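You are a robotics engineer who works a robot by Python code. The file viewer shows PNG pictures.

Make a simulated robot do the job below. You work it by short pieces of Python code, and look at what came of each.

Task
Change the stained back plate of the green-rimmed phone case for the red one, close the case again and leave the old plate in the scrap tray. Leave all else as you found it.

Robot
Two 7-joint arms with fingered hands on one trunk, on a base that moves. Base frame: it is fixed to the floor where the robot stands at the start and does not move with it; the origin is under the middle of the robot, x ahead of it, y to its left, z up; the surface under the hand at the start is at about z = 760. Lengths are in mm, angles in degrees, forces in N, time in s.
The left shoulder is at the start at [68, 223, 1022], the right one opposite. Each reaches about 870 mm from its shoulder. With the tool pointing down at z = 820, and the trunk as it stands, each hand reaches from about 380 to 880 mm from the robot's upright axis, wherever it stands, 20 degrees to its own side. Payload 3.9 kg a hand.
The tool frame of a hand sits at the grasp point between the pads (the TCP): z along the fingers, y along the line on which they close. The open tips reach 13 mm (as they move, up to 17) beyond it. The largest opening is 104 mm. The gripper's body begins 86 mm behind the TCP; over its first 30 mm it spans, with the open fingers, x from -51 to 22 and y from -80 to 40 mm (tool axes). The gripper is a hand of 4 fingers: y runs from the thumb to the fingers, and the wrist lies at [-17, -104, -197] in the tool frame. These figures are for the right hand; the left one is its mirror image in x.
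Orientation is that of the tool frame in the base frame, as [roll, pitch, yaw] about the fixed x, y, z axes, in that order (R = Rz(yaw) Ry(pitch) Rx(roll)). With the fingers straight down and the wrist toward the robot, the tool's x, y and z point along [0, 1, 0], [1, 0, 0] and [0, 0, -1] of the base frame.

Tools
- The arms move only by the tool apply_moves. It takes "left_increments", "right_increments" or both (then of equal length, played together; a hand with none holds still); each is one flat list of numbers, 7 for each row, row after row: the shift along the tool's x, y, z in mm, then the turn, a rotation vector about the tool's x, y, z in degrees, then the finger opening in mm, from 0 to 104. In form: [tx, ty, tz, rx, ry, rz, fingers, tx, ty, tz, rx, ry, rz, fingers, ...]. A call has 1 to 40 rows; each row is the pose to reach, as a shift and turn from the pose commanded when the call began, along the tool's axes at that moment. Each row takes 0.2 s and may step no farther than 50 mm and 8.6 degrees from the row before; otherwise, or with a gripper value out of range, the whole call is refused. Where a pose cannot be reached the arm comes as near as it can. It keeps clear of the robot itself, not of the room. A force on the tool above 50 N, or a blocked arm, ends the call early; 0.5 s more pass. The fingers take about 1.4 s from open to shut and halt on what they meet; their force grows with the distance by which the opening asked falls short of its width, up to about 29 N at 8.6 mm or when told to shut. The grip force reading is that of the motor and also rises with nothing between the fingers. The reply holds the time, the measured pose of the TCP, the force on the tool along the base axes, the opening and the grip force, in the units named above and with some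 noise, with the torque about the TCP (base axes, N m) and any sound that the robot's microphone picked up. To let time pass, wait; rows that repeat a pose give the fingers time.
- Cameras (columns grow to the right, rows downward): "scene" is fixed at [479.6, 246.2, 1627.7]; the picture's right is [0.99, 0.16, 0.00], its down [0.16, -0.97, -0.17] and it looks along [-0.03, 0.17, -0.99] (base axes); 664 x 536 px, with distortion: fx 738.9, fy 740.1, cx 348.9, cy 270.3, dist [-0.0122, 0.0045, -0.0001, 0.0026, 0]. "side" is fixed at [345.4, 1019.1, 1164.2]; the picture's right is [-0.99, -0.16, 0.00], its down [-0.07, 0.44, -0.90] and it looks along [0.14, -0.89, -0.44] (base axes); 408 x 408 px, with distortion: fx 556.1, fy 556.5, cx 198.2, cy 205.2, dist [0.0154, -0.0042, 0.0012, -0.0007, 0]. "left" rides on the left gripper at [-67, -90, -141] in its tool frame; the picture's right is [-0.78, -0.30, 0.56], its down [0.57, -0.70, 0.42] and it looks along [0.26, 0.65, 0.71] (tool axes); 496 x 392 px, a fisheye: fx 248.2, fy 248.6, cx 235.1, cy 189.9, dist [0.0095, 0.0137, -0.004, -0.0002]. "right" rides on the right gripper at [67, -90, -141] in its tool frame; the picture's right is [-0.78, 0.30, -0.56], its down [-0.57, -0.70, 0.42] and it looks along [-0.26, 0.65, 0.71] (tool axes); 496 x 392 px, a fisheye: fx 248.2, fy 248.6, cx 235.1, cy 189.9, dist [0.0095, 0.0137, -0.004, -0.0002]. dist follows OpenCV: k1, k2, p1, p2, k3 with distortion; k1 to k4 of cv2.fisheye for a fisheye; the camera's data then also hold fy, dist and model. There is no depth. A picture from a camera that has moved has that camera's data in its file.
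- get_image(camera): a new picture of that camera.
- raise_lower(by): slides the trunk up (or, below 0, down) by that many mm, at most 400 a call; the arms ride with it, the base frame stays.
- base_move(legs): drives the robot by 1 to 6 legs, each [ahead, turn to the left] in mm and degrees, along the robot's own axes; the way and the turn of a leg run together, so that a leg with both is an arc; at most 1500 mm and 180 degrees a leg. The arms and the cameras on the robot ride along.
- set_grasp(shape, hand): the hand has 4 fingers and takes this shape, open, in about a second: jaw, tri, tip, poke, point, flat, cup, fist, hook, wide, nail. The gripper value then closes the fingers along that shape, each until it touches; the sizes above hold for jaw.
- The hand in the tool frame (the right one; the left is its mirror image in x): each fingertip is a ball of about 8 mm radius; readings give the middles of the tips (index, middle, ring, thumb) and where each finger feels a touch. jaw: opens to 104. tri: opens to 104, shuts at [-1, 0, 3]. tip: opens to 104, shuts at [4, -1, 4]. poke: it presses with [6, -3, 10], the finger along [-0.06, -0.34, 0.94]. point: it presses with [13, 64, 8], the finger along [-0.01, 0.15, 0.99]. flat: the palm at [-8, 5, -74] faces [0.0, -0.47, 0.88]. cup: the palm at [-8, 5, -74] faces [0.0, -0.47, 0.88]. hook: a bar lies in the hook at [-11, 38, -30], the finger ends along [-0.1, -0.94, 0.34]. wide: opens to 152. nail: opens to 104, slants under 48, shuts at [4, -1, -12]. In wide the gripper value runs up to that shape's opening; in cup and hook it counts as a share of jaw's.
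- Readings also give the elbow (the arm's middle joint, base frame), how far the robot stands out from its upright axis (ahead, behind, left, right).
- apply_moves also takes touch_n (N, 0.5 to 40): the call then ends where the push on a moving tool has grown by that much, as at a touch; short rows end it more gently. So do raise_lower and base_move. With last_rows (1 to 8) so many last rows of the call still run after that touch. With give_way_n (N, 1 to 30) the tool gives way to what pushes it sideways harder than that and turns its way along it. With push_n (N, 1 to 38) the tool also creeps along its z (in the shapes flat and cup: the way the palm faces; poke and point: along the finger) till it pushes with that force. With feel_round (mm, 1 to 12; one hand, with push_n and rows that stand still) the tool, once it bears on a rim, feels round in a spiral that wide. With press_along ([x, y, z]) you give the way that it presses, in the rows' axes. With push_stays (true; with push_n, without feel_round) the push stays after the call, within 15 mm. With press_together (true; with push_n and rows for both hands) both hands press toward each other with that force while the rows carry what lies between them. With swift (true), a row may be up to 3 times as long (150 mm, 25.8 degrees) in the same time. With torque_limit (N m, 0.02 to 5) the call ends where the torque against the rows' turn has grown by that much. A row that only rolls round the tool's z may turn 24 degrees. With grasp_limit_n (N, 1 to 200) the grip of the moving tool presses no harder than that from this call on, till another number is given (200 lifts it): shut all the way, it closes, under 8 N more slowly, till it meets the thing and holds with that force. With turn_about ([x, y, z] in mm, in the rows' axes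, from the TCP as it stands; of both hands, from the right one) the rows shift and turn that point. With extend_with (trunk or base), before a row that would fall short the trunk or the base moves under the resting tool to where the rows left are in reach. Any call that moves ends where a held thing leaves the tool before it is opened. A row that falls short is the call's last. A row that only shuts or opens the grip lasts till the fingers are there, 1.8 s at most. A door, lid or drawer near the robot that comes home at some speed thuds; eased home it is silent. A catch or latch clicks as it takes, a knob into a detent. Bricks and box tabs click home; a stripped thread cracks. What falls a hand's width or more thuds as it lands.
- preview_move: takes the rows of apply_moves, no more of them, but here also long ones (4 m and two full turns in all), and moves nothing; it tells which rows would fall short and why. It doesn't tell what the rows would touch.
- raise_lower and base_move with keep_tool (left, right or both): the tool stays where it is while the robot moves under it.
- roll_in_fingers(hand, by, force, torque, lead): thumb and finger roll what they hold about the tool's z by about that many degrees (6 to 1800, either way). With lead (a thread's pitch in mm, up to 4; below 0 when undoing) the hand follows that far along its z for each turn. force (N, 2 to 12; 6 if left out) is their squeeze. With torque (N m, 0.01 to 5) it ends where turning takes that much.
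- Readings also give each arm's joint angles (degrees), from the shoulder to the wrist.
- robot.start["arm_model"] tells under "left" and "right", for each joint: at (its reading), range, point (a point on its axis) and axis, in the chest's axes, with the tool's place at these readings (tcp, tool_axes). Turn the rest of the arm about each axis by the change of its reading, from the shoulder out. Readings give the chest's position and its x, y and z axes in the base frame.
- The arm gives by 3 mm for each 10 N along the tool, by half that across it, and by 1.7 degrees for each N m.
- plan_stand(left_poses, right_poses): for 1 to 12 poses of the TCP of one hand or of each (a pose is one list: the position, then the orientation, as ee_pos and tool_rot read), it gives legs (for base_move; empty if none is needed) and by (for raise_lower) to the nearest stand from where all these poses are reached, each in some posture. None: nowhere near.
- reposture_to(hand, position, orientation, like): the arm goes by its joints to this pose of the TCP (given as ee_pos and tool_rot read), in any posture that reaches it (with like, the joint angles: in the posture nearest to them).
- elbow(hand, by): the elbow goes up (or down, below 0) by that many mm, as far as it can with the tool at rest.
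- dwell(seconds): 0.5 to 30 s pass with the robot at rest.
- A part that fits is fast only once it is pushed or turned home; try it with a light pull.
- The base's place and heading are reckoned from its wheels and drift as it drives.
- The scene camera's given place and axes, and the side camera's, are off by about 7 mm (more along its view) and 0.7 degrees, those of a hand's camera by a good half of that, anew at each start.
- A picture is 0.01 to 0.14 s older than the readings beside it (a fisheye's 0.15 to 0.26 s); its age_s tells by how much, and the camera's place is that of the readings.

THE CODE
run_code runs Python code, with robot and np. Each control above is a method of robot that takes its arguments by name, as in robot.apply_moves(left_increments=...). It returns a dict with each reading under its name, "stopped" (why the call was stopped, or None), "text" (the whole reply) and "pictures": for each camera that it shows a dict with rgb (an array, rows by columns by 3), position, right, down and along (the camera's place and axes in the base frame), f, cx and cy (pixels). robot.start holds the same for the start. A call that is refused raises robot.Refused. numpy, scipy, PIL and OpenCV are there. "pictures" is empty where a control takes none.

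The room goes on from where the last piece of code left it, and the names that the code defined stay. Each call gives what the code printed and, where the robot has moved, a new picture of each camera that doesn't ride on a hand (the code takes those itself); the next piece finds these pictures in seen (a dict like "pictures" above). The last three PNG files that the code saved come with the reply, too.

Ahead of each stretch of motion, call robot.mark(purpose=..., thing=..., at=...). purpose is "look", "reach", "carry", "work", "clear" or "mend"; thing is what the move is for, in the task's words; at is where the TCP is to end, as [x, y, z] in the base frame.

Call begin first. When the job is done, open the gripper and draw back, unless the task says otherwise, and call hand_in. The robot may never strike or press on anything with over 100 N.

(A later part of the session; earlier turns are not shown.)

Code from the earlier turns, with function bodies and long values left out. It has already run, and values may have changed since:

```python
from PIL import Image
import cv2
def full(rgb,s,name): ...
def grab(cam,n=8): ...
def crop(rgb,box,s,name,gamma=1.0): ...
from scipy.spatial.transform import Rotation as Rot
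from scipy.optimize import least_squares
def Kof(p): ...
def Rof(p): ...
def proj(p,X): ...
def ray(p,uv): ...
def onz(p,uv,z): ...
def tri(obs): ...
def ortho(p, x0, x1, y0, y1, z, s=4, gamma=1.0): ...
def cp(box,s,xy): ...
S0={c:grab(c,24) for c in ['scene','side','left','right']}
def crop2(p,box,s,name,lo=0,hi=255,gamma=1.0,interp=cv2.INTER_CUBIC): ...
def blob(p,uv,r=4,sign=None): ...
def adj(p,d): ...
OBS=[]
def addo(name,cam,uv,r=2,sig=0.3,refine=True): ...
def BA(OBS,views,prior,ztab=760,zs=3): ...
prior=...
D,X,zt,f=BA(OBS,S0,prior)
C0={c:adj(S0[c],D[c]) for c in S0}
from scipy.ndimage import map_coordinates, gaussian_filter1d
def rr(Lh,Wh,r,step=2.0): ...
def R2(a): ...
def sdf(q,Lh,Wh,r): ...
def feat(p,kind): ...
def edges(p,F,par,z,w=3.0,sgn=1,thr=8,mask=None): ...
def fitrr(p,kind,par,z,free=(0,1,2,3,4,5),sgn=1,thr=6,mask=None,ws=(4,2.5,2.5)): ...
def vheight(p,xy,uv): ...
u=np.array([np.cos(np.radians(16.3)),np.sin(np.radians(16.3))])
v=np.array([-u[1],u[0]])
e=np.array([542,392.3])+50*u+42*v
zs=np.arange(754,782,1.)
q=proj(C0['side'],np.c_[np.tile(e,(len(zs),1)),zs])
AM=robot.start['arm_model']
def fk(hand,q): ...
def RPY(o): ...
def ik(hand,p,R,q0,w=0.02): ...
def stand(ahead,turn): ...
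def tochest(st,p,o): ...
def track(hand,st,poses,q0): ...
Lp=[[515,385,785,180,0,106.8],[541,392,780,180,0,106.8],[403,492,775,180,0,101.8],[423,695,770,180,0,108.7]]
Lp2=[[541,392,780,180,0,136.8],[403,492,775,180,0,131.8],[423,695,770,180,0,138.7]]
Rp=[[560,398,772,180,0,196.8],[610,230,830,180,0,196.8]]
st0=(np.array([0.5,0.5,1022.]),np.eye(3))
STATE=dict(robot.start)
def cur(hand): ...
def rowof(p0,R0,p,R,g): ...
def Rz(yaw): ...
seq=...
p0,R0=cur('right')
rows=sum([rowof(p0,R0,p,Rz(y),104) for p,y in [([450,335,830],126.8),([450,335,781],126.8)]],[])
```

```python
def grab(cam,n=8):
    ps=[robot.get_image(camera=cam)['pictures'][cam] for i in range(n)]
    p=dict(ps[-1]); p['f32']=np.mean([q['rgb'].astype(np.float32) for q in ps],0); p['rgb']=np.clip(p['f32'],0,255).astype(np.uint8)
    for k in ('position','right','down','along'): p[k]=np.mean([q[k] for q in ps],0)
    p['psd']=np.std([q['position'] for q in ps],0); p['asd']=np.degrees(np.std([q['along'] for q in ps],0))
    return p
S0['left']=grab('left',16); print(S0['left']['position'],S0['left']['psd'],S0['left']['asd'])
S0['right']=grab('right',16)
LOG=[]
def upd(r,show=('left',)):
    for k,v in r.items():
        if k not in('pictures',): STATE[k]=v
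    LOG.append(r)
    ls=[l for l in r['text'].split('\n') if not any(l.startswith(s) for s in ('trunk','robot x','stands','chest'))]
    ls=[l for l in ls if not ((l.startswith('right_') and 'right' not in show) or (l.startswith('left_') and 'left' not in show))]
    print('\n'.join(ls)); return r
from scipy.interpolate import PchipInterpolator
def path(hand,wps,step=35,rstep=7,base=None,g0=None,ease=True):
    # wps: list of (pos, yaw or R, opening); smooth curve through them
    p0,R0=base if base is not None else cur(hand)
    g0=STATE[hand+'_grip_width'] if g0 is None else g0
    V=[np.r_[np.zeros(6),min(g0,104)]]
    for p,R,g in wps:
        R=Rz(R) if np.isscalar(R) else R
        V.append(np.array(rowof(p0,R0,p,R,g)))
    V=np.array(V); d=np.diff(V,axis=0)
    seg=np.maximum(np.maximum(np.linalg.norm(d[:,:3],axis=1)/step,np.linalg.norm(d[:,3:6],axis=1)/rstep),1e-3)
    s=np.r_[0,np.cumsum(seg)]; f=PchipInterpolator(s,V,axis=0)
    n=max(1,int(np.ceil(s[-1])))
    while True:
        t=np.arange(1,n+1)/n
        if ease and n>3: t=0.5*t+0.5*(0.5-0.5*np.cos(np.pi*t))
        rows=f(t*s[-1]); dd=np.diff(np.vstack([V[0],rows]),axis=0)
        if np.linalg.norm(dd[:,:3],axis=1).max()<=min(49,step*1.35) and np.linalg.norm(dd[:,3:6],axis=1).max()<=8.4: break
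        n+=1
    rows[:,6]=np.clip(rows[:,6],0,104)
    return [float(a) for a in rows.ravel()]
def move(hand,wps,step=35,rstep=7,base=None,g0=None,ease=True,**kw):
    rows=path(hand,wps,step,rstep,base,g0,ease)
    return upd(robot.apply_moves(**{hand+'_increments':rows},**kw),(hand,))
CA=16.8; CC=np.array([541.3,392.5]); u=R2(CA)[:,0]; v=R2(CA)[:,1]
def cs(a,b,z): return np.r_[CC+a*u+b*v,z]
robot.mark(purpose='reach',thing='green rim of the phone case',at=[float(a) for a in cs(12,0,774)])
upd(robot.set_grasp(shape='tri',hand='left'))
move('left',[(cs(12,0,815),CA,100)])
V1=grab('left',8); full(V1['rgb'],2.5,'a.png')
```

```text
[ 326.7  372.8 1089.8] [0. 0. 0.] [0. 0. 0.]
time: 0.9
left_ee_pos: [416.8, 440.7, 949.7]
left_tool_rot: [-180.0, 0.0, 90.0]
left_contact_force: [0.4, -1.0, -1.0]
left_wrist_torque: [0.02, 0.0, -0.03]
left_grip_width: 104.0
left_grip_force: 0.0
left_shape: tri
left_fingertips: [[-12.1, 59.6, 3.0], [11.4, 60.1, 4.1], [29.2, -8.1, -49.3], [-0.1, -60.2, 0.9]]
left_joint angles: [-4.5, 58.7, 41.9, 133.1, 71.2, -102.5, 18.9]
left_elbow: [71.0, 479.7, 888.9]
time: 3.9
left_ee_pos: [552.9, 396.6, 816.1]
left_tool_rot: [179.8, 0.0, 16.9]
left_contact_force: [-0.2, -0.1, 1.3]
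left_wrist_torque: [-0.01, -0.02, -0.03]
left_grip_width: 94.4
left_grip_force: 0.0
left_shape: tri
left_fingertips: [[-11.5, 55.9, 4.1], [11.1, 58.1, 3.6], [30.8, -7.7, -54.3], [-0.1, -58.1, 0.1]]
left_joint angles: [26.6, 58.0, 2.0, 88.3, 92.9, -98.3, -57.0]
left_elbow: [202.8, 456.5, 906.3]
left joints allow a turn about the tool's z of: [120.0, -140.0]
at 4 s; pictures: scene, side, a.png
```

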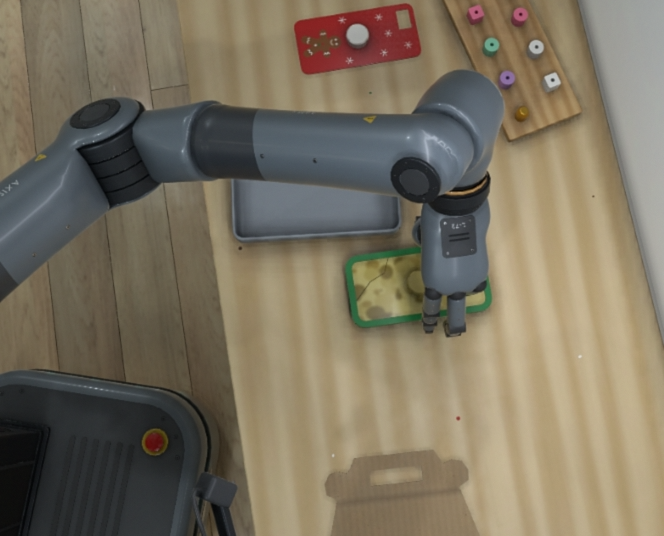

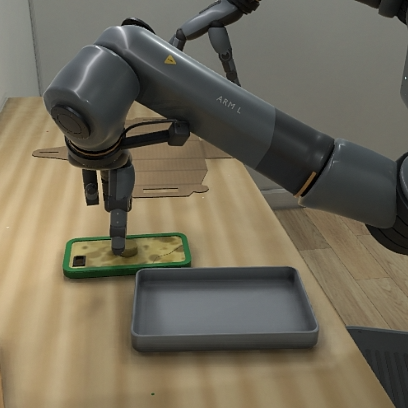

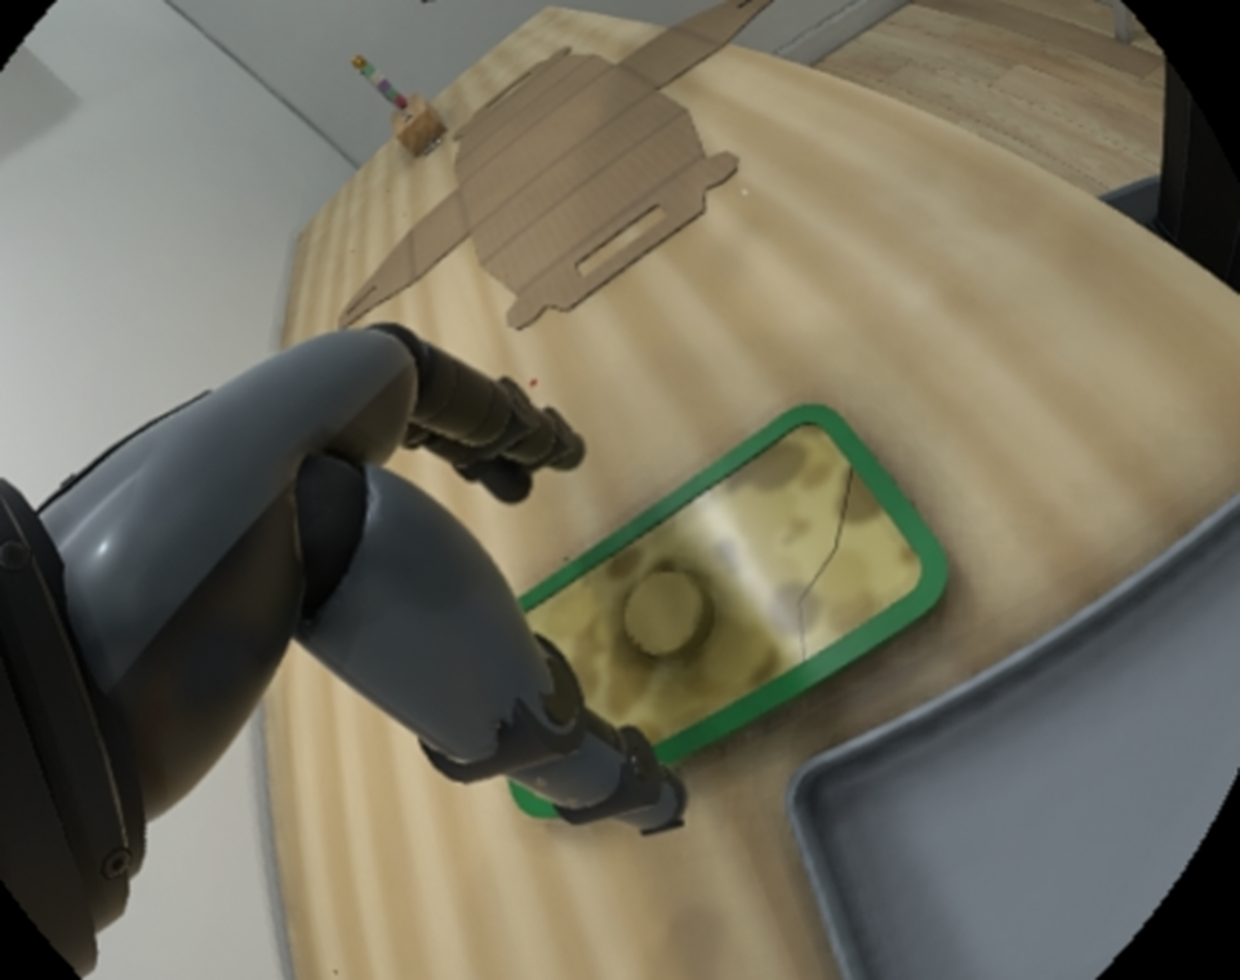

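```python
V1=grab('left',12); ST1=dict(STATE)
views=dict(S0); views['left#1']=V1
def addv(name,key,uv,r=2,sig=0.3,refine=True):
    b=blob(views[key],uv,r)[0] if refine else np.array(uv,float); OBS.append((name,key,b,sig)); return b
c1=adj(V1,D['left'])
for n in ['Tred','Tw1','Tg2']:
    q=proj(c1,X[n])[0]; print(n,q,blob(V1,q,3))
print('rim in',fitrr(c1,'R',[542,392,16.8,75.2,35.4,8.5],774.5,sgn=-1,free=(0,1,2,4),mask=lambda q,n:q[0]<10))
def overlay(p,pts,box,s,name,rad=None,gamma=0.7):
    im=crop2(p,box,s,None,gamma=gamma).copy()
    for i,X_ in enumerate(pts):
        q=(proj(p,X_)[0]-box[:2]+.5)*s-.5
        cv2.drawMarker(im,(int(q[0]),int(q[1])),(255,0,0),cv2.MARKER_CROSS,8,1)
        if rad:
            d=X_-p['position']; d/=np.linalg.norm(d); a=np.cross(d,[0,0,1.]); a/=np.linalg.norm(a); b=np.cross(d,a)
            t=np.linspace(0,2*np.pi,40)[:,None]; qq=(proj(p,X_+rad*(np.cos(t)*a+np.sin(t)*b))-box[:2]+.5)*s-.5
            cv2.polylines(im,[np.round(qq).astype(np.int32)],True,(0,255,255),1)
    if name: Image.fromarray(im).save(name)
    return im
def tips(hand,st=None):
    st=st or STATE; return np.array(st[hand+'_fingertips'])@RPY(st[hand+'_tool_rot']).T+st[hand+'_ee_pos']
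T=tips('left'); print(T)
overlay(c1,T,(170,140,400,350),6,'a.png',8)
sc=adj(grab('scene',6),D['scene']); sd=adj(grab('side',6),D['side'])
i1=overlay(sc,T,(405,260,485,350),8,None,8); i2=overlay(sd,T,(70,175,150,265),8,None,8)
Image.fromarray(np.hstack([i1,i2])).save('b.png')
```

```text
Tred [214.53 152.72] (array([212.93, 152.67]), np.float32(106.090836))
Tw1 [299.1   77.15] (array([297.44,  76.45]), np.float32(44.4957))
Tg2 [227.6  222.37] (array([226.07, 223.05]), np.float32(49.882225))
rim in (array([542.32, 393.91,  17.04,  75.2 ,  35.4 ,   8.5 ]), 104, 0.06)
[[558.15 339.76 812.2 ]
 [580.41 344.22 812.7 ]
 [580.08 413.1  870.37]
 [535.91 452.16 815.8 ]]
at 4 s; pictures: a.png, b.png
```

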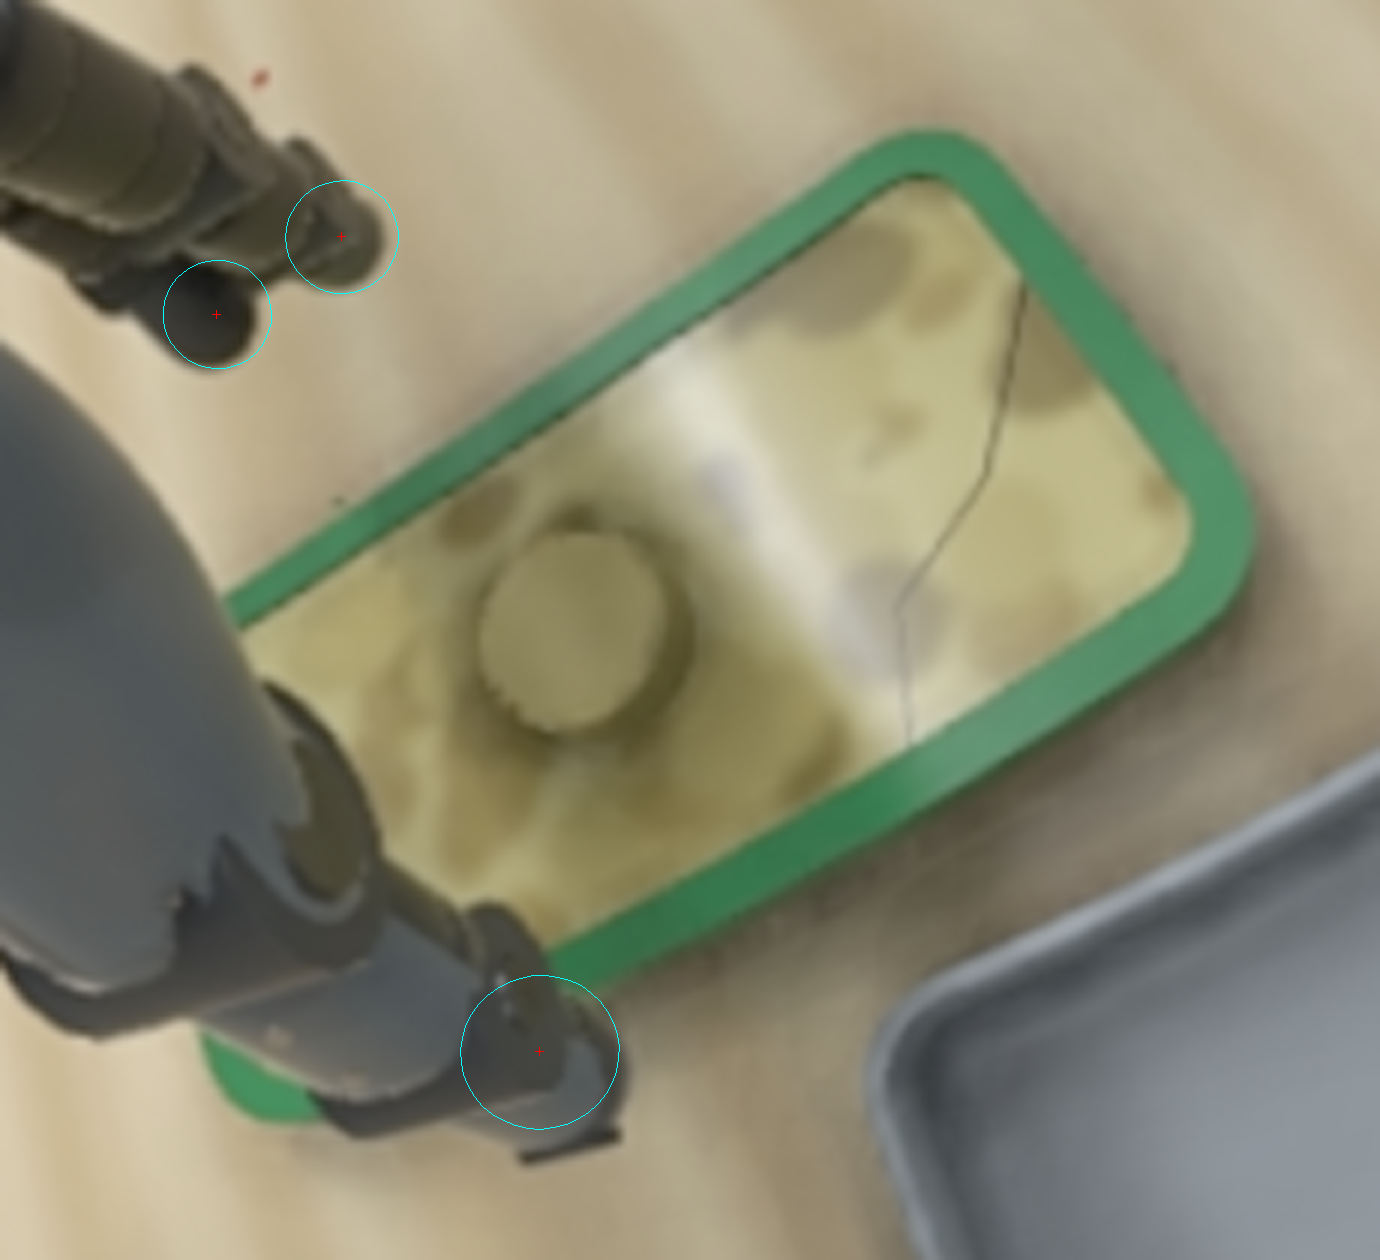

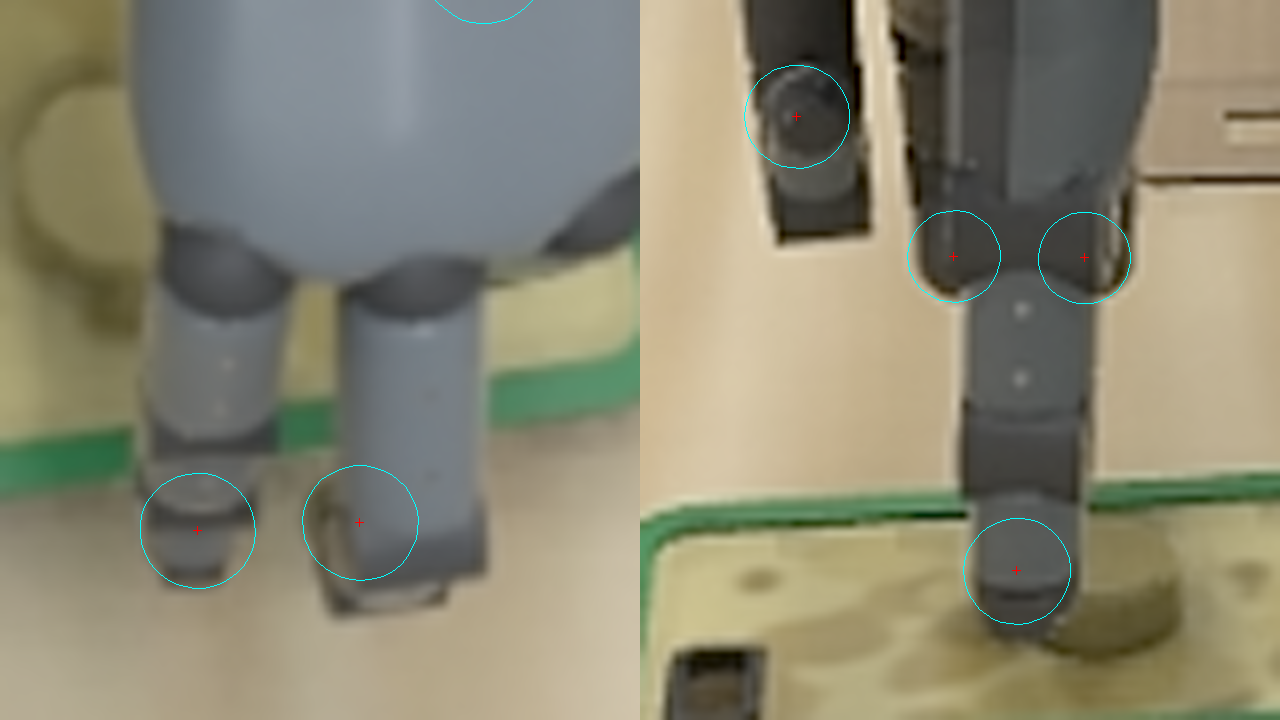

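```python
for n,uv in [('Tred',(213,152.7)),('Tw1',(297.4,76.5)),('Tg2',(226,223))]: addv(n,'left#1',uv,1)
addv('knob','left#1',cp((170,140),6,(574,632)),sig=0.6,refine=False)
addv('k1','left#1',cp((170,140),6,(987,477)),sig=0.4,refine=False); addv('k2','left#1',cp((170,140),6,(899,606)),sig=0.4,refine=False)
addv('k1','scene',cp((330,220),6,(241,374)),sig=0.4,refine=False); addv('k2','scene',cp((330,220),6,(326,319)),sig=0.4,refine=False)
FIX=[(T[0],'left#1',cp((170,140),6,(330,243)),0.7),(T[1],'left#1',cp((170,140),6,(204,322)),0.7),(T[3],'left#1',cp((170,140),6,(547,1054)),1.0),
     (T[3],'side',cp((70,175),8,(1022-640,578)),0.8),(T[0],'scene',cp((405,260),8,(196,530)),1.0),(T[1],'scene',cp((405,260),8,(366,530)),1.0)]
def BA(OBS,views,prior,FIX=(),ztab=760,zs=3):
    names=sorted({o[0] for o in OBS}); cams=list(prior); hv=[k for k in views if k.split('#')[0] in('left','right')]
    X0=[]
    for n in names:
        ob=[(views[o[1]],o[2]) for o in OBS if o[0]==n]
        X0.append(onz(ob[0][0],ob[0][1],ztab)[0] if n[0]=='T' else tri(ob)[0])
    nc=len(cams)+len(hv)
    x0=np.r_[np.zeros(6*nc),np.ravel(X0),ztab]
    def un(x):
        Dd={c:x[6*i:6*i+6] for i,c in enumerate(cams)}; E={c:x[6*(i+len(cams)):6*(i+len(cams))+6] for i,c in enumerate(hv)}
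        return Dd,dict(zip(names,x[6*nc:-1].reshape(-1,3))),x[-1],E
    def res(x):
        Dd,X_,z,E=un(x); V={k:adj(w,Dd[k.split('#')[0]]+E.get(k,0)) for k,w in views.items()}
        r=[(proj(V[c],X_[n])[0]-uv)/s for n,c,uv,s in OBS]+[(proj(V[c],P_)[0]-uv)/s for P_,c,uv,s in FIX]
        r+=[Dd[c]/prior[c] for c in cams]+[E[c]/np.array([.4,.4,.4,.08,.08,.08]) for c in hv]; r+=[[(X_[n][2]-z)/0.3] for n in names if n[0]=='T']; r+=[[(z-ztab)/zs]]
        return np.concatenate(r)
    s=least_squares(res,x0,loss='soft_l1'); return un(s.x)+(s.fun,)
D,X,zt,E,f=BA(OBS,views,prior,FIX)
print(D,X,zt,E,sep='\n'); print(np.abs(f).max(), f[2*len(OBS):2*len(OBS)+12])
C0={c:adj(S0[c],D[c]) for c in S0}; c1=adj(V1,D['left'])
zr=X['k1'][2]+2
a=fitrr(C0['scene'],'R',[542,392,16.5,75,34,6],zr,sgn=-1); print(a)
print(fitrr(c1,'R',a[0],zr,sgn=-1,free=(0,1,2,4),mask=lambda q,n:q[0]<10))
```

```text
{'scene': array([ 0.07,  0.75, -5.05, -0.14, -0.24, -0.42]), 'side': array([-0.65,  2.77, 11.53, -0.11,  0.06,  0.59]), 'left': array([ 1.09,  1.1 ,  4.07, -0.24, -0.24,  0.49]), 'right': array([ 0.24, -2.94, -0.5 ,  0.05, -0.01, -0.1 ])}
{'Tbrown': array([325.05, 403.95, 762.09]), 'Td1': array([739.02, 532.96, 762.12]), 'Tg1': array([451.85, 624.24, 762.18]), 'Tg2': array([593.03, 350.4 , 762.02]), 'Tred': array([609.47, 245.11, 762.11]), 'Tw1': array([473.02, 181.97, 762.1 ]), 'Tw2': array([741.55, 337.21, 762.  ]), 'k1': array([485.71, 385.5 , 771.69]), 'k2': array([500.83, 398.87, 771.94]), 'knob': array([542.11, 392.72, 782.98]), 'spot': array([602.09, 391.77, 773.27])}
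762.0862195730407
{'left': array([-0.22, -0.  , -0.03, -0.04,  0.05,  0.1 ]), 'right': array([ 0.01, -0.06, -0.  ,  0.01, -0.  , -0.01]), 'left#1': array([ 0.27,  0.03,  0.06,  0.02, -0.09, -0.05])}
4.362565678836935 [ 0.76 -0.16  0.97 -0.33 -1.8   2.16 -0.64 -0.3   0.14  0.25 -0.67 -0.75]
(array([541.88, 392.69,  16.75,  74.99,  35.27,   8.3 ]), 192, 0.09)
(array([542.31, 392.38,  16.85,  74.99,  35.29,   8.3 ]), 104, 0.07)
at 4 s; pictures: none, as the robot has not moved
```

```python
CC=np.array([542.1,392.5])
move('left',[(cs(12,0,786),CA,102)],step=15,g0=100)
move('left',[(cs(12,0,770),CA,102)],step=2,g0=102,ease=False,touch_n=3)
print(tips('left'))
V2=grab('left',6); crop2(V2,(150,130,430,370),4,'a.png',gamma=0.7)
```

```text
time: 5.0
left_ee_pos: [553.2, 395.4, 785.0]
left_tool_rot: [-179.8, 0.1, 16.7]
left_contact_force: [-0.7, 0.9, -0.5]
left_wrist_torque: [0.0, -0.01, -0.03]
left_grip_width: 102.0
left_grip_force: 0.1
left_shape: tri
left_fingertips: [[-12.0, 57.5, 3.7], [11.3, 59.5, 3.7], [30.8, -7.7, -54.3], [0.4, -59.2, 1.9]]
left_joint angles: [24.8, 56.6, 0.6, 87.8, 91.0, -96.0, -59.0]
left_elbow: [200.4, 453.4, 897.1]
left joints allow a turn about the tool's z of: [120.0, -210.0]
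time: 6.8
left_ee_pos: [554.3, 395.6, 772.2]
left_tool_rot: [179.8, -0.1, 16.8]
left_contact_force: [0.5, -0.6, 1.8]
left_wrist_torque: [-0.08, -0.07, 0.01]
left_grip_width: 102.0
left_grip_force: 0.0
left_shape: tri
left_fingertips: [[-12.0, 57.5, 3.7], [11.3, 59.5, 3.7], [30.8, -7.7, -54.3], [0.4, -59.2, 1.9]]
left_touch: [-, [11.2, 62.8, 12.0], -, -]
left_joint angles: [24.3, 55.7, 0.2, 86.7, 90.4, -94.9, -60.5]
left_elbow: [198.9, 452.3, 891.8]
left joints allow a turn about the tool's z of: [120.0, -150.0]
[[559.44 337.08 768.68]
 [582.32 341.9  768.73]
 [581.41 412.03 826.53]
 [537.58 452.38 770.09]]
at 7 s; pictures: scene, side, a.png
```

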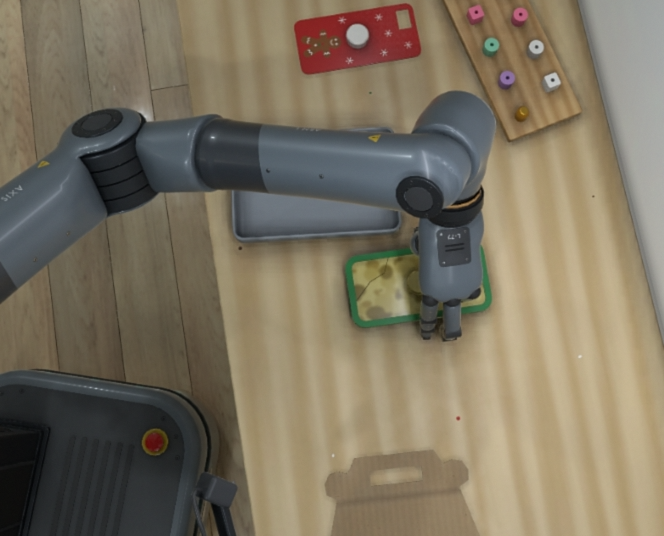

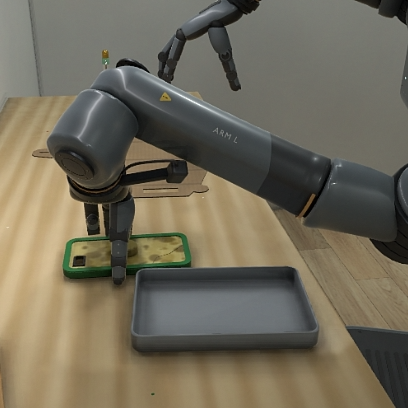

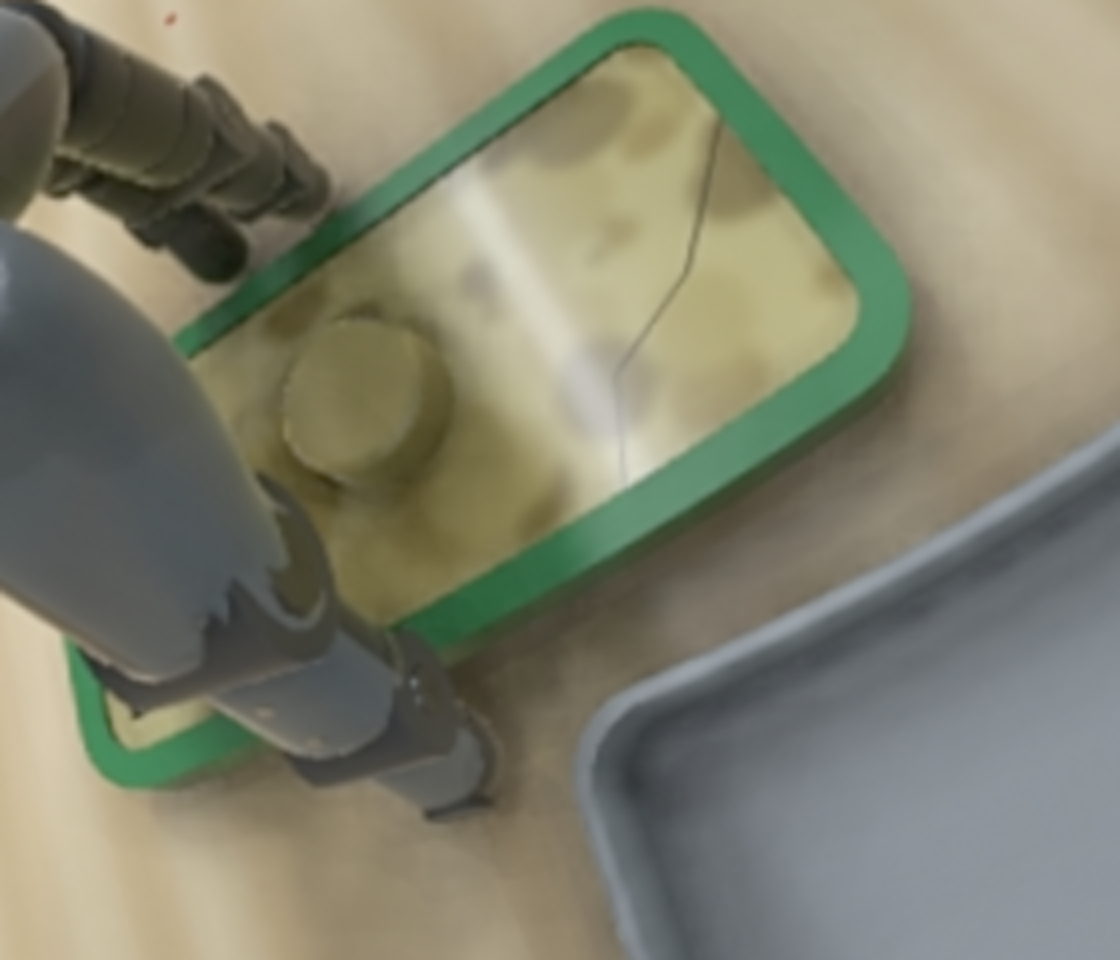

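```python
def inc(hand,rows,**kw):
    return upd(robot.apply_moves(**{hand+'_increments':[float(a) for a in np.ravel(rows)]},**kw),(hand,))
inc('left',[[0,0,-1.3,0,0,0,94],[0,0,-1.3,0,0,0,70],[0,0,-1.3,0,0,0,70],[0,0,-1.3,0,0,0,70]],grasp_limit_n=20)
print(tips('left')); G_rim=dict(STATE)
V3=grab('left',6); crop2(V3,(150,130,430,370),4,'a.png',gamma=0.7)
SD3=grab('side',6); crop2(SD3,(55,215,205,295),8,'b.png',gamma=0.7)
```

```text
time: 8.2
left_ee_pos: [554.5, 395.6, 772.4]
left_tool_rot: [180.0, -0.1, 16.9]
left_contact_force: [-0.5, -0.8, 3.0]
left_mean force: [-0.24, -0.8, 2.58]
left_wrist_torque: [0.07, 0.01, 0.04]
left_grip_width: 91.1
left_grip_force: 19.5
left_shape: tri
left_fingertips: [[-11.0, 50.8, 4.5], [11.2, 50.7, 3.6], [30.1, -6.9, -63.2], [0.7, -48.1, 4.0]]
left_touch: [[-11.3, 44.6, 0.9], [11.4, 46.8, 4.2], -, [0.0, -41.2, 0.3]]
left_joint angles: [24.3, 55.7, 0.2, 86.8, 90.4, -95.0, -60.4]
left_elbow: [198.9, 452.3, 891.8]
left joints allow a turn about the tool's z of: [120.0, -150.0]
[[558.75 343.8  767.88]
 [579.96 350.35 768.82]
 [581.19 410.92 835.65]
 [541.19 441.83 768.4 ]]
at 8 s; pictures: scene, side, a.png, b.png
```

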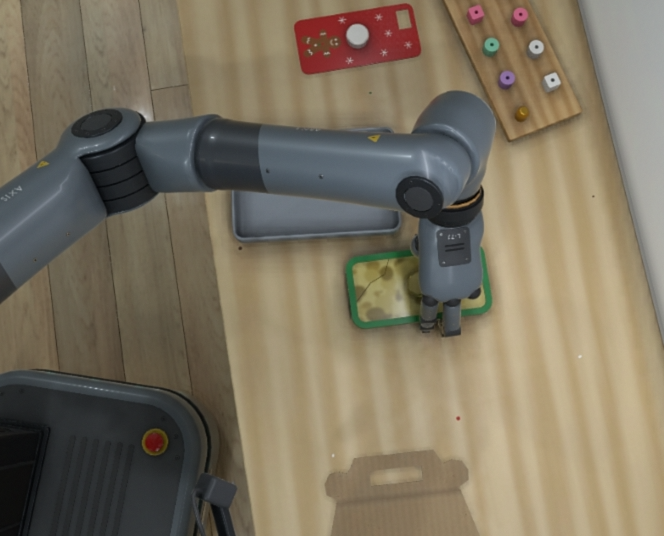

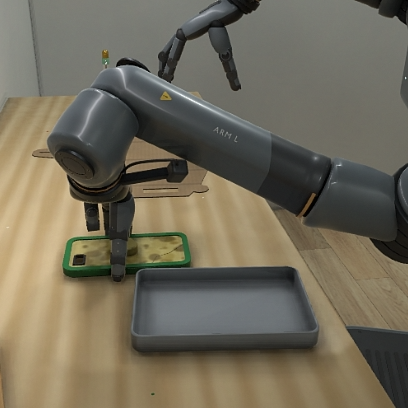

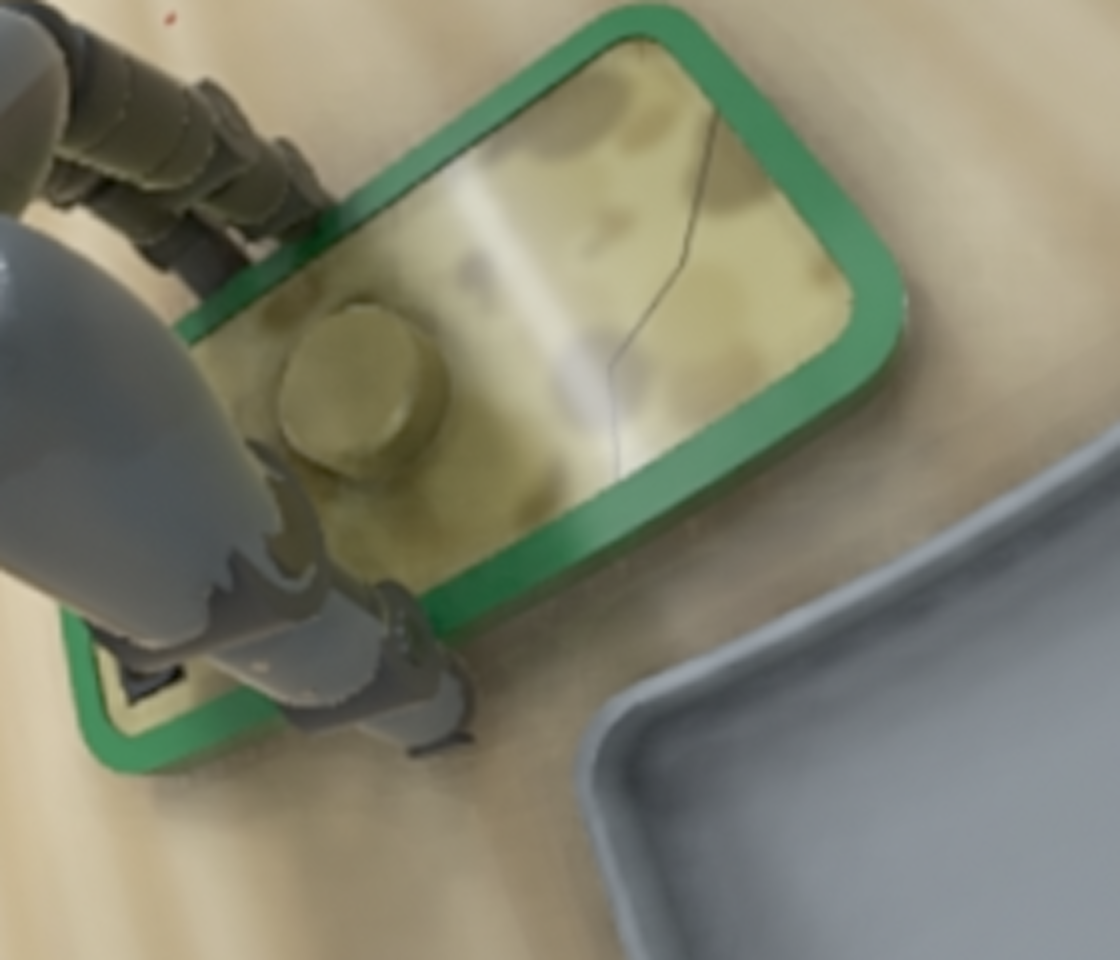

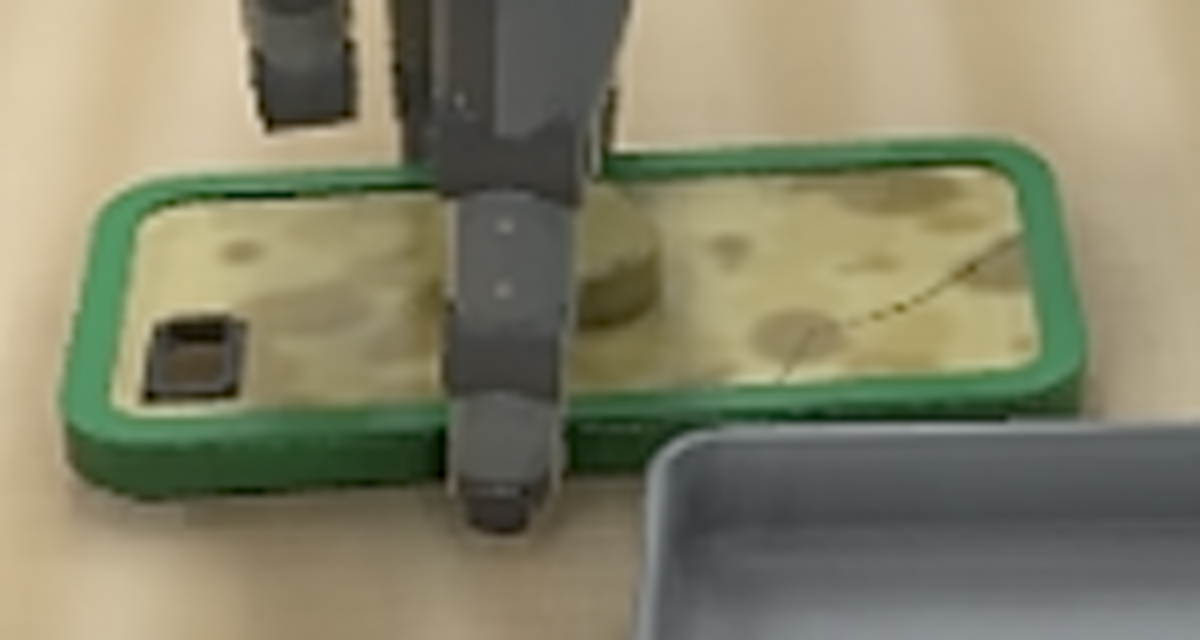

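```python
robot.mark(purpose='work',thing='pull the green rim off the phone case',at=[554.5,395.6,781.5])
inc('left',[[0,0,-z,0,0,0,70] for z in (1.5,3,5,7,9)])
V4=grab('left',6); crop2(V4,(150,120,430,370),4,'a.png',gamma=0.7)
SD4=grab('side',8); crop2(SD4,(55,215,205,295),8,'b.png',gamma=0.7)
```

```text
time: 9.7
left_ee_pos: [553.5, 395.9, 780.1]
left_tool_rot: [179.9, 0.0, 16.8]
left_contact_force: [-0.2, 0.1, -0.6]
left_wrist_torque: [0.01, -0.04, -0.03]
left_grip_width: 91.1
left_grip_force: 20.4
left_shape: tri
left_fingertips: [[-11.3, 50.3, 4.6], [11.2, 50.7, 3.6], [30.4, -4.8, -63.9], [0.7, -48.1, 4.0]]
left_touch: [[-10.7, 44.7, 0.6], [10.9, 44.4, 4.0], -, [-0.1, -42.2, 0.2]]
left_joint angles: [24.7, 56.2, 0.6, 87.1, 90.9, -95.7, -59.8]
left_elbow: [200.9, 454.6, 896.9]
left joints allow a turn about the tool's z of: [120.0, -210.0]
at 10 s; pictures: scene, side, a.png, b.png
```

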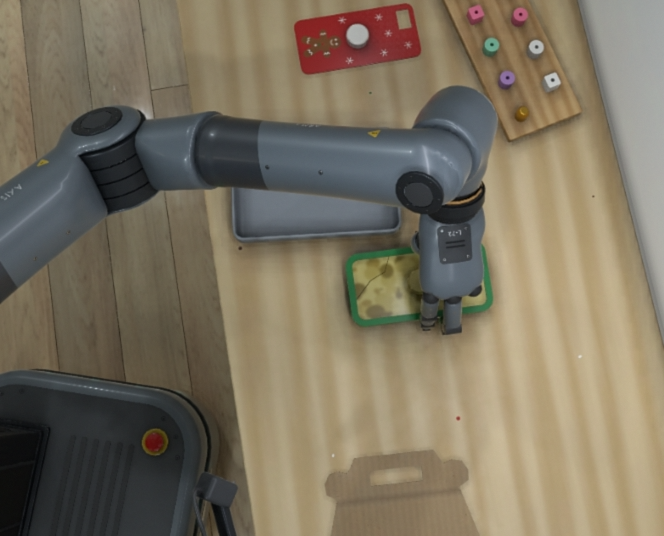

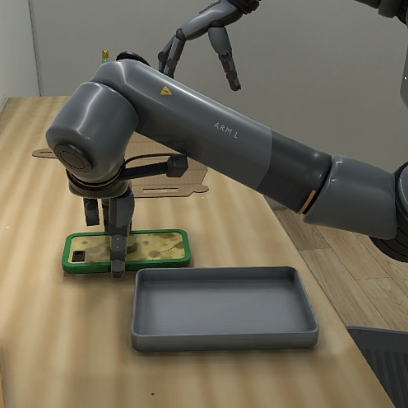

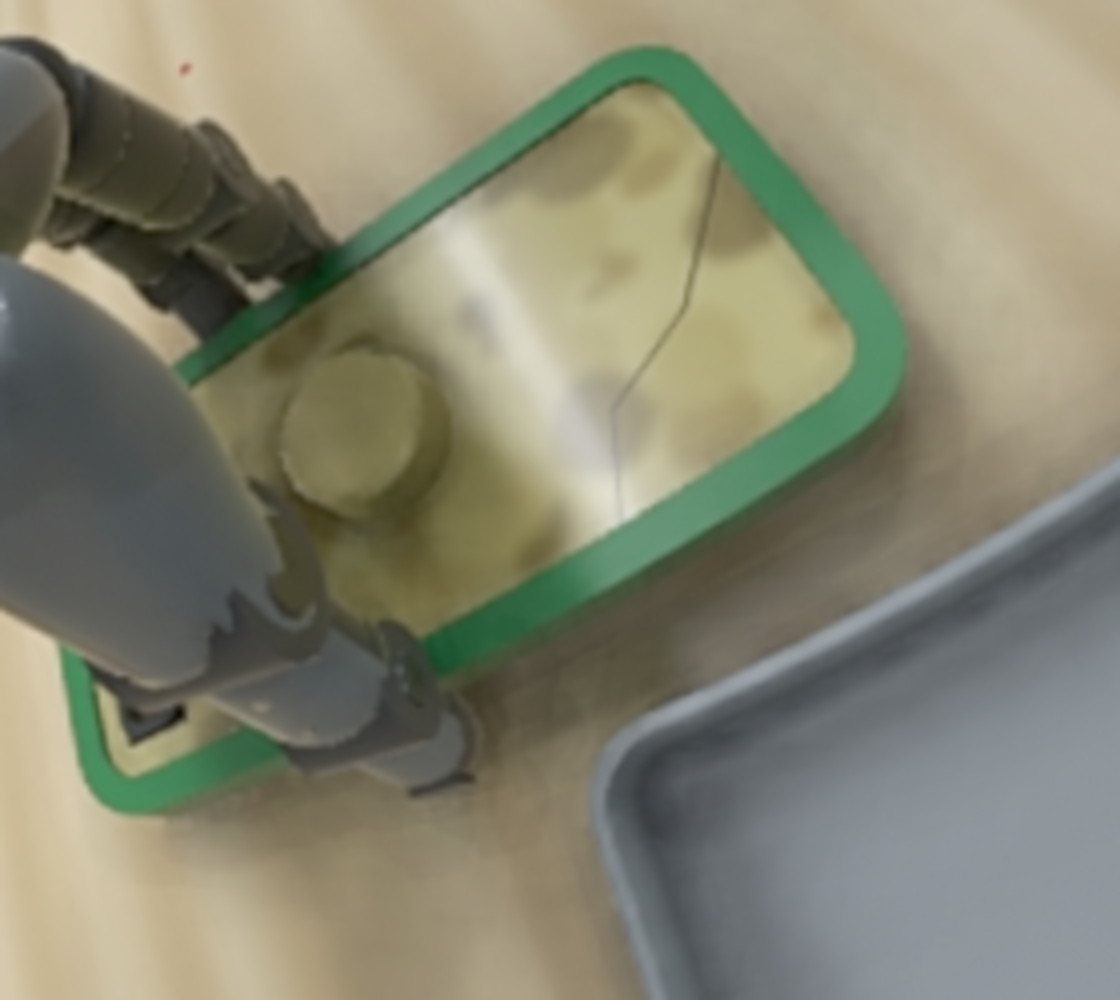

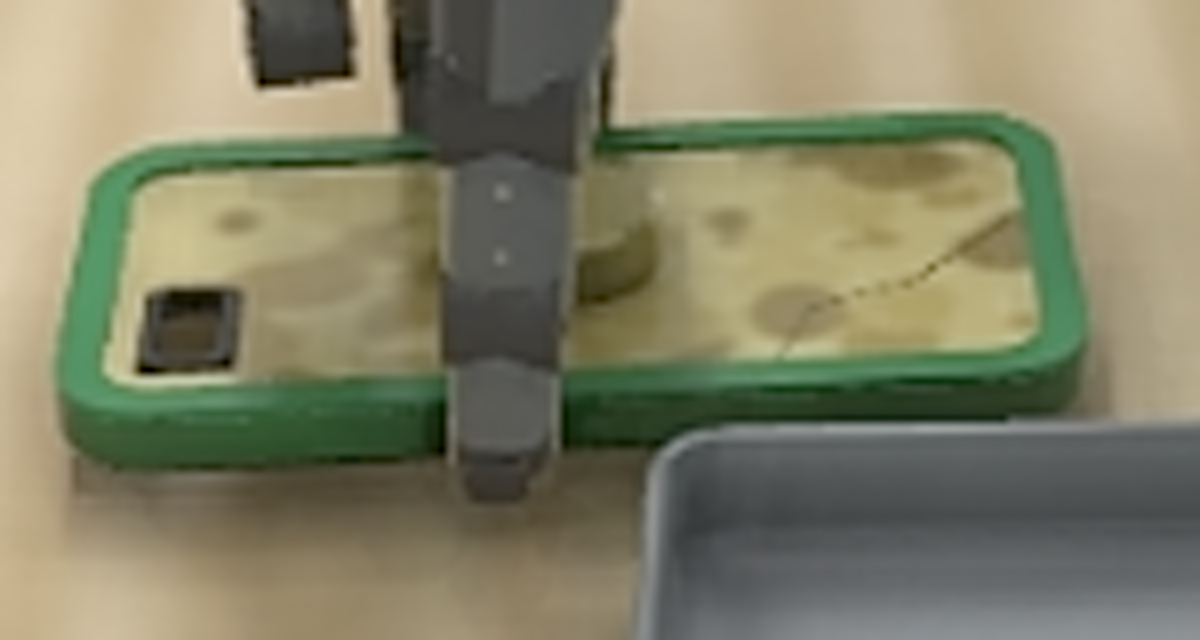

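```python
def tilt(yaw,t): return Rz(yaw)@Rot.from_euler('x',-t,degrees=True).as_matrix()
print(tilt(106.8,20))
print(fitrr(adj(V3,D['left']),'R',[542,391,16.8,75,35.3,8.3],773,sgn=-1,free=(0,1,2,4),mask=lambda q,n:q[0]<10))
TIP=np.array([13,64,8.])
robot.mark(purpose='reach',thing='knob of the stained plate, to hold the case down',at=[float(a) for a in cs(-8,-1.5,781)-tilt(116.8,20)@TIP])
upd(robot.set_grasp(shape='point',hand='right'),('right',))
p0,R0=cur('right')
for yaw,t in [(106.8,20),(116.8,20),(116.8,15),(126.8,20)]:
    R=tilt(yaw,t)
    rows=sum([rowof(p0,R0,cs(a,-1.5,z)-R@TIP,R,104) for a,z in [(-45,830),(-8,796),(-8,778)]],[])
    print(yaw,t,robot.preview_move(right_increments=[float(a) for a in rows])['text'])
    track('right',st0,[list(np.round(cs(-8,-1.5,781)-R@TIP))+list(np.round(Rot.from_matrix(R).as_euler('xyz',degrees=True)))],STATE['right_joint angles'])
V=grab('right',2); full(V['rgb'],2,'a.png')
```

```text
[[-0.29  0.9   0.33]
 [ 0.96  0.27  0.1 ]
 [ 0.    0.34 -0.94]]
(array([542.73, 390.58,  15.98,  75.  ,  35.02,   8.3 ]), 103, 0.1)
time: 11.3
right_ee_pos: [493.4, 97.8, 931.1]
right_tool_rot: [180.0, 0.1, 90.0]
right_contact_force: [-0.1, -0.5, -0.5]
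right_wrist_torque: [0.0, -0.02, -0.03]
right_grip_width: 0.1
right_grip_force: 0.1
right_shape: point
right_fingertips: [[12.9, 66.2, -2.3], [-11.0, -8.0, -50.9], [-30.3, -9.8, -57.9], [20.8, 32.2, -28.0]]
right_joint angles: [99.0, 35.7, -67.5, 96.6, -112.0, 91.3, -99.6]
right_elbow: [369.2, -261.7, 1120.2]
106.8 20 right hand would fall short: row 2, 3 (row 2: the arm would meet the robot's body; short by 32.0 mm and 0.0 degrees; the last pose is in reach with the trunk moved by -50.0 mm; with extend_with the robot looks for a place from which the rows are in reach)
right fingertips at the last pose, as now bent (base frame): [[530.0, 386.0, 787.0], [456.0, 339.0, 813.0], [458.0, 319.0, 819.0], [491.0, 381.0, 800.0]]
   right [np.float64(478.0), np.float64(358.0), np.float64(767.0), np.float64(160.0), np.float64(0.0), np.float64(107.0)] [ 104.  -16.  -88.   54. -136.   65.  -88.] err 0.0 elbow [ 309.  -24. 1047.] wrist [325. 294. 916.]
116.8 20 every row is in reach
right fingertips at the last pose, as now bent (base frame): [[531.0, 386.0, 787.0], [466.0, 326.0, 813.0], [471.0, 307.0, 819.0], [493.0, 373.0, 800.0]]
   right [np.float64(485.0), np.float64(349.0), np.float64(767.0), np.float64(160.0), np.float64(0.0), np.float64(117.0)] [ 101.   -8.  -88.   63. -139.   58.  -93.] err 0.0 elbow [ 335.  -58. 1050.] wrist [345. 259. 916.]
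116.8 15 every row is in reach
right fingertips at the last pose, as now bent (base frame): [[531.0, 386.0, 788.0], [469.0, 328.0, 820.0], [474.0, 309.0, 827.0], [494.0, 374.0, 803.0]]
   right [np.float64(484.0), np.float64(348.0), np.float64(772.0), np.float64(165.0), np.float64(0.0), np.float64(117.0)] [ 101.   -8.  -86.   59. -132.   57. -100.] err 0.0 elbow [ 335.  -59. 1051.] wrist [356. 264. 935.]
126.8 20 every row is in reach
right fingertips at the last pose, as now bent (base frame): [[531.0, 385.0, 787.0], [478.0, 315.0, 813.0], [485.0, 297.0, 819.0], [496.0, 366.0, 800.0]]
   right [np.float64(492.0), np.float64(341.0), np.float64(767.0), np.float64(160.0), np.float64(0.0), np.float64(127.0)] [  98.   -1.  -87.   68. -140.   49. -101.] err 0.0 elbow [ 353.  -90. 1046.] wrist [370. 228. 916.]
at 11 s; pictures: scene, side, a.png
```

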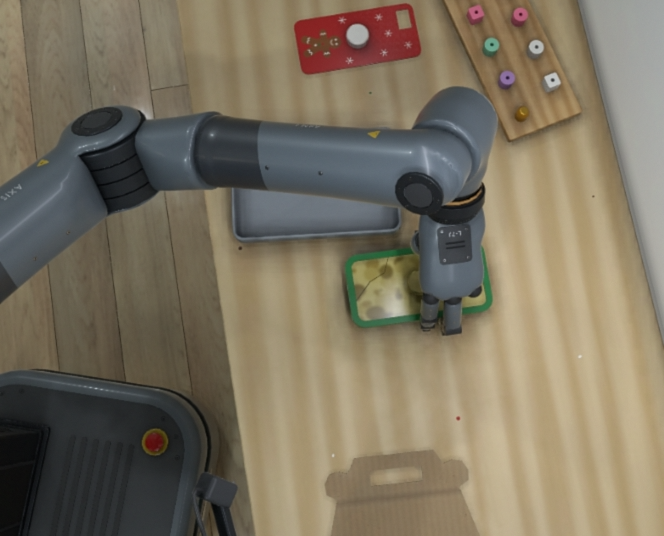

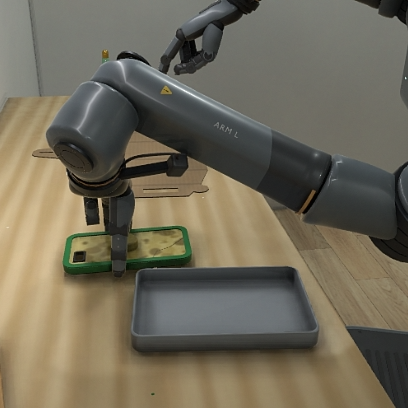

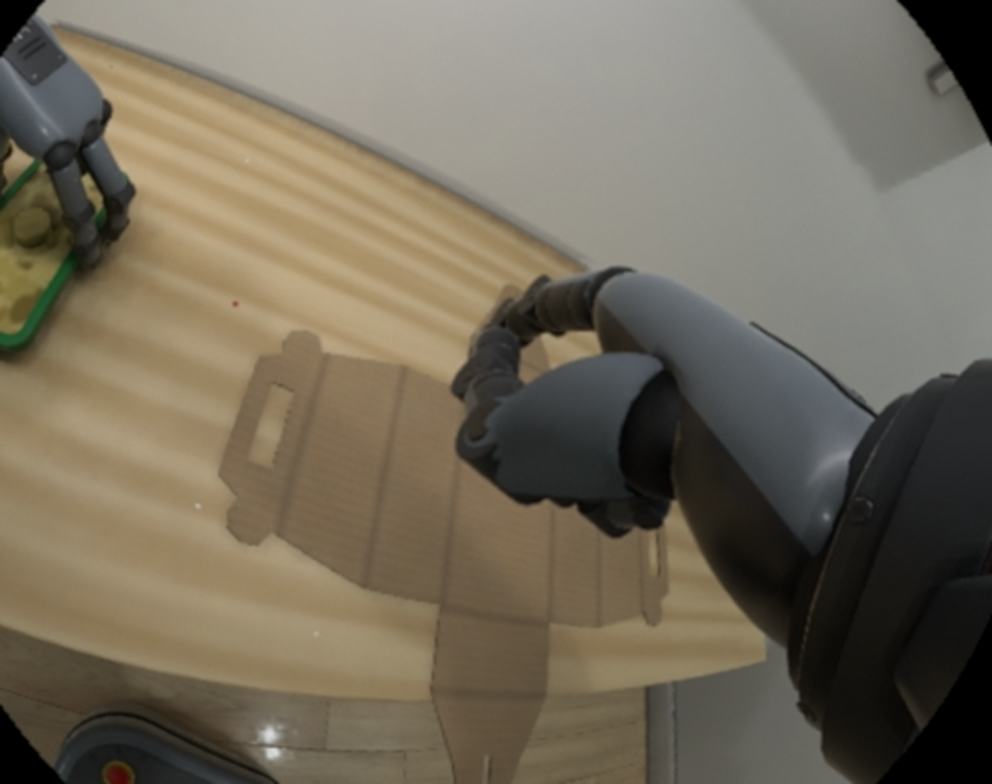

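```python
TIPC=np.array([12.9,66.2,-2.3]); RP=tilt(116.8,16)
def tp(X_,R=RP): return np.array(X_)-R@TIPC
Rm=tilt(111,12)
rr_=path('right',[(tp(cs(-58,-60,850),Rm),Rm,0),(tp(cs(-30,-8,815)),RP,0),(tp(cs(-3,-1.5,801)),RP,0)],g0=0,step=30)
n=len(rr_)//7
ll=[[0,0,8.0*min(1,(i+1)/5),0,0,0,70] for i in range(n)]
ll=[float(a) for a in np.ravel(ll)]
print(n,robot.preview_move(left_increments=ll,right_increments=rr_)['text'])
```

```text
11 every row is in reach
left fingertips at the last pose, as now bent (base frame): [[557.0, 345.0, 768.0], [579.0, 351.0, 769.0], [581.0, 408.0, 837.0], [540.0, 442.0, 769.0]]
right fingertips at the last pose, as now bent (base frame): [[537.0, 388.0, 800.0], [473.0, 329.0, 831.0], [479.0, 310.0, 838.0], [499.0, 376.0, 815.0]]
at 11 s; pictures: scene, side
```

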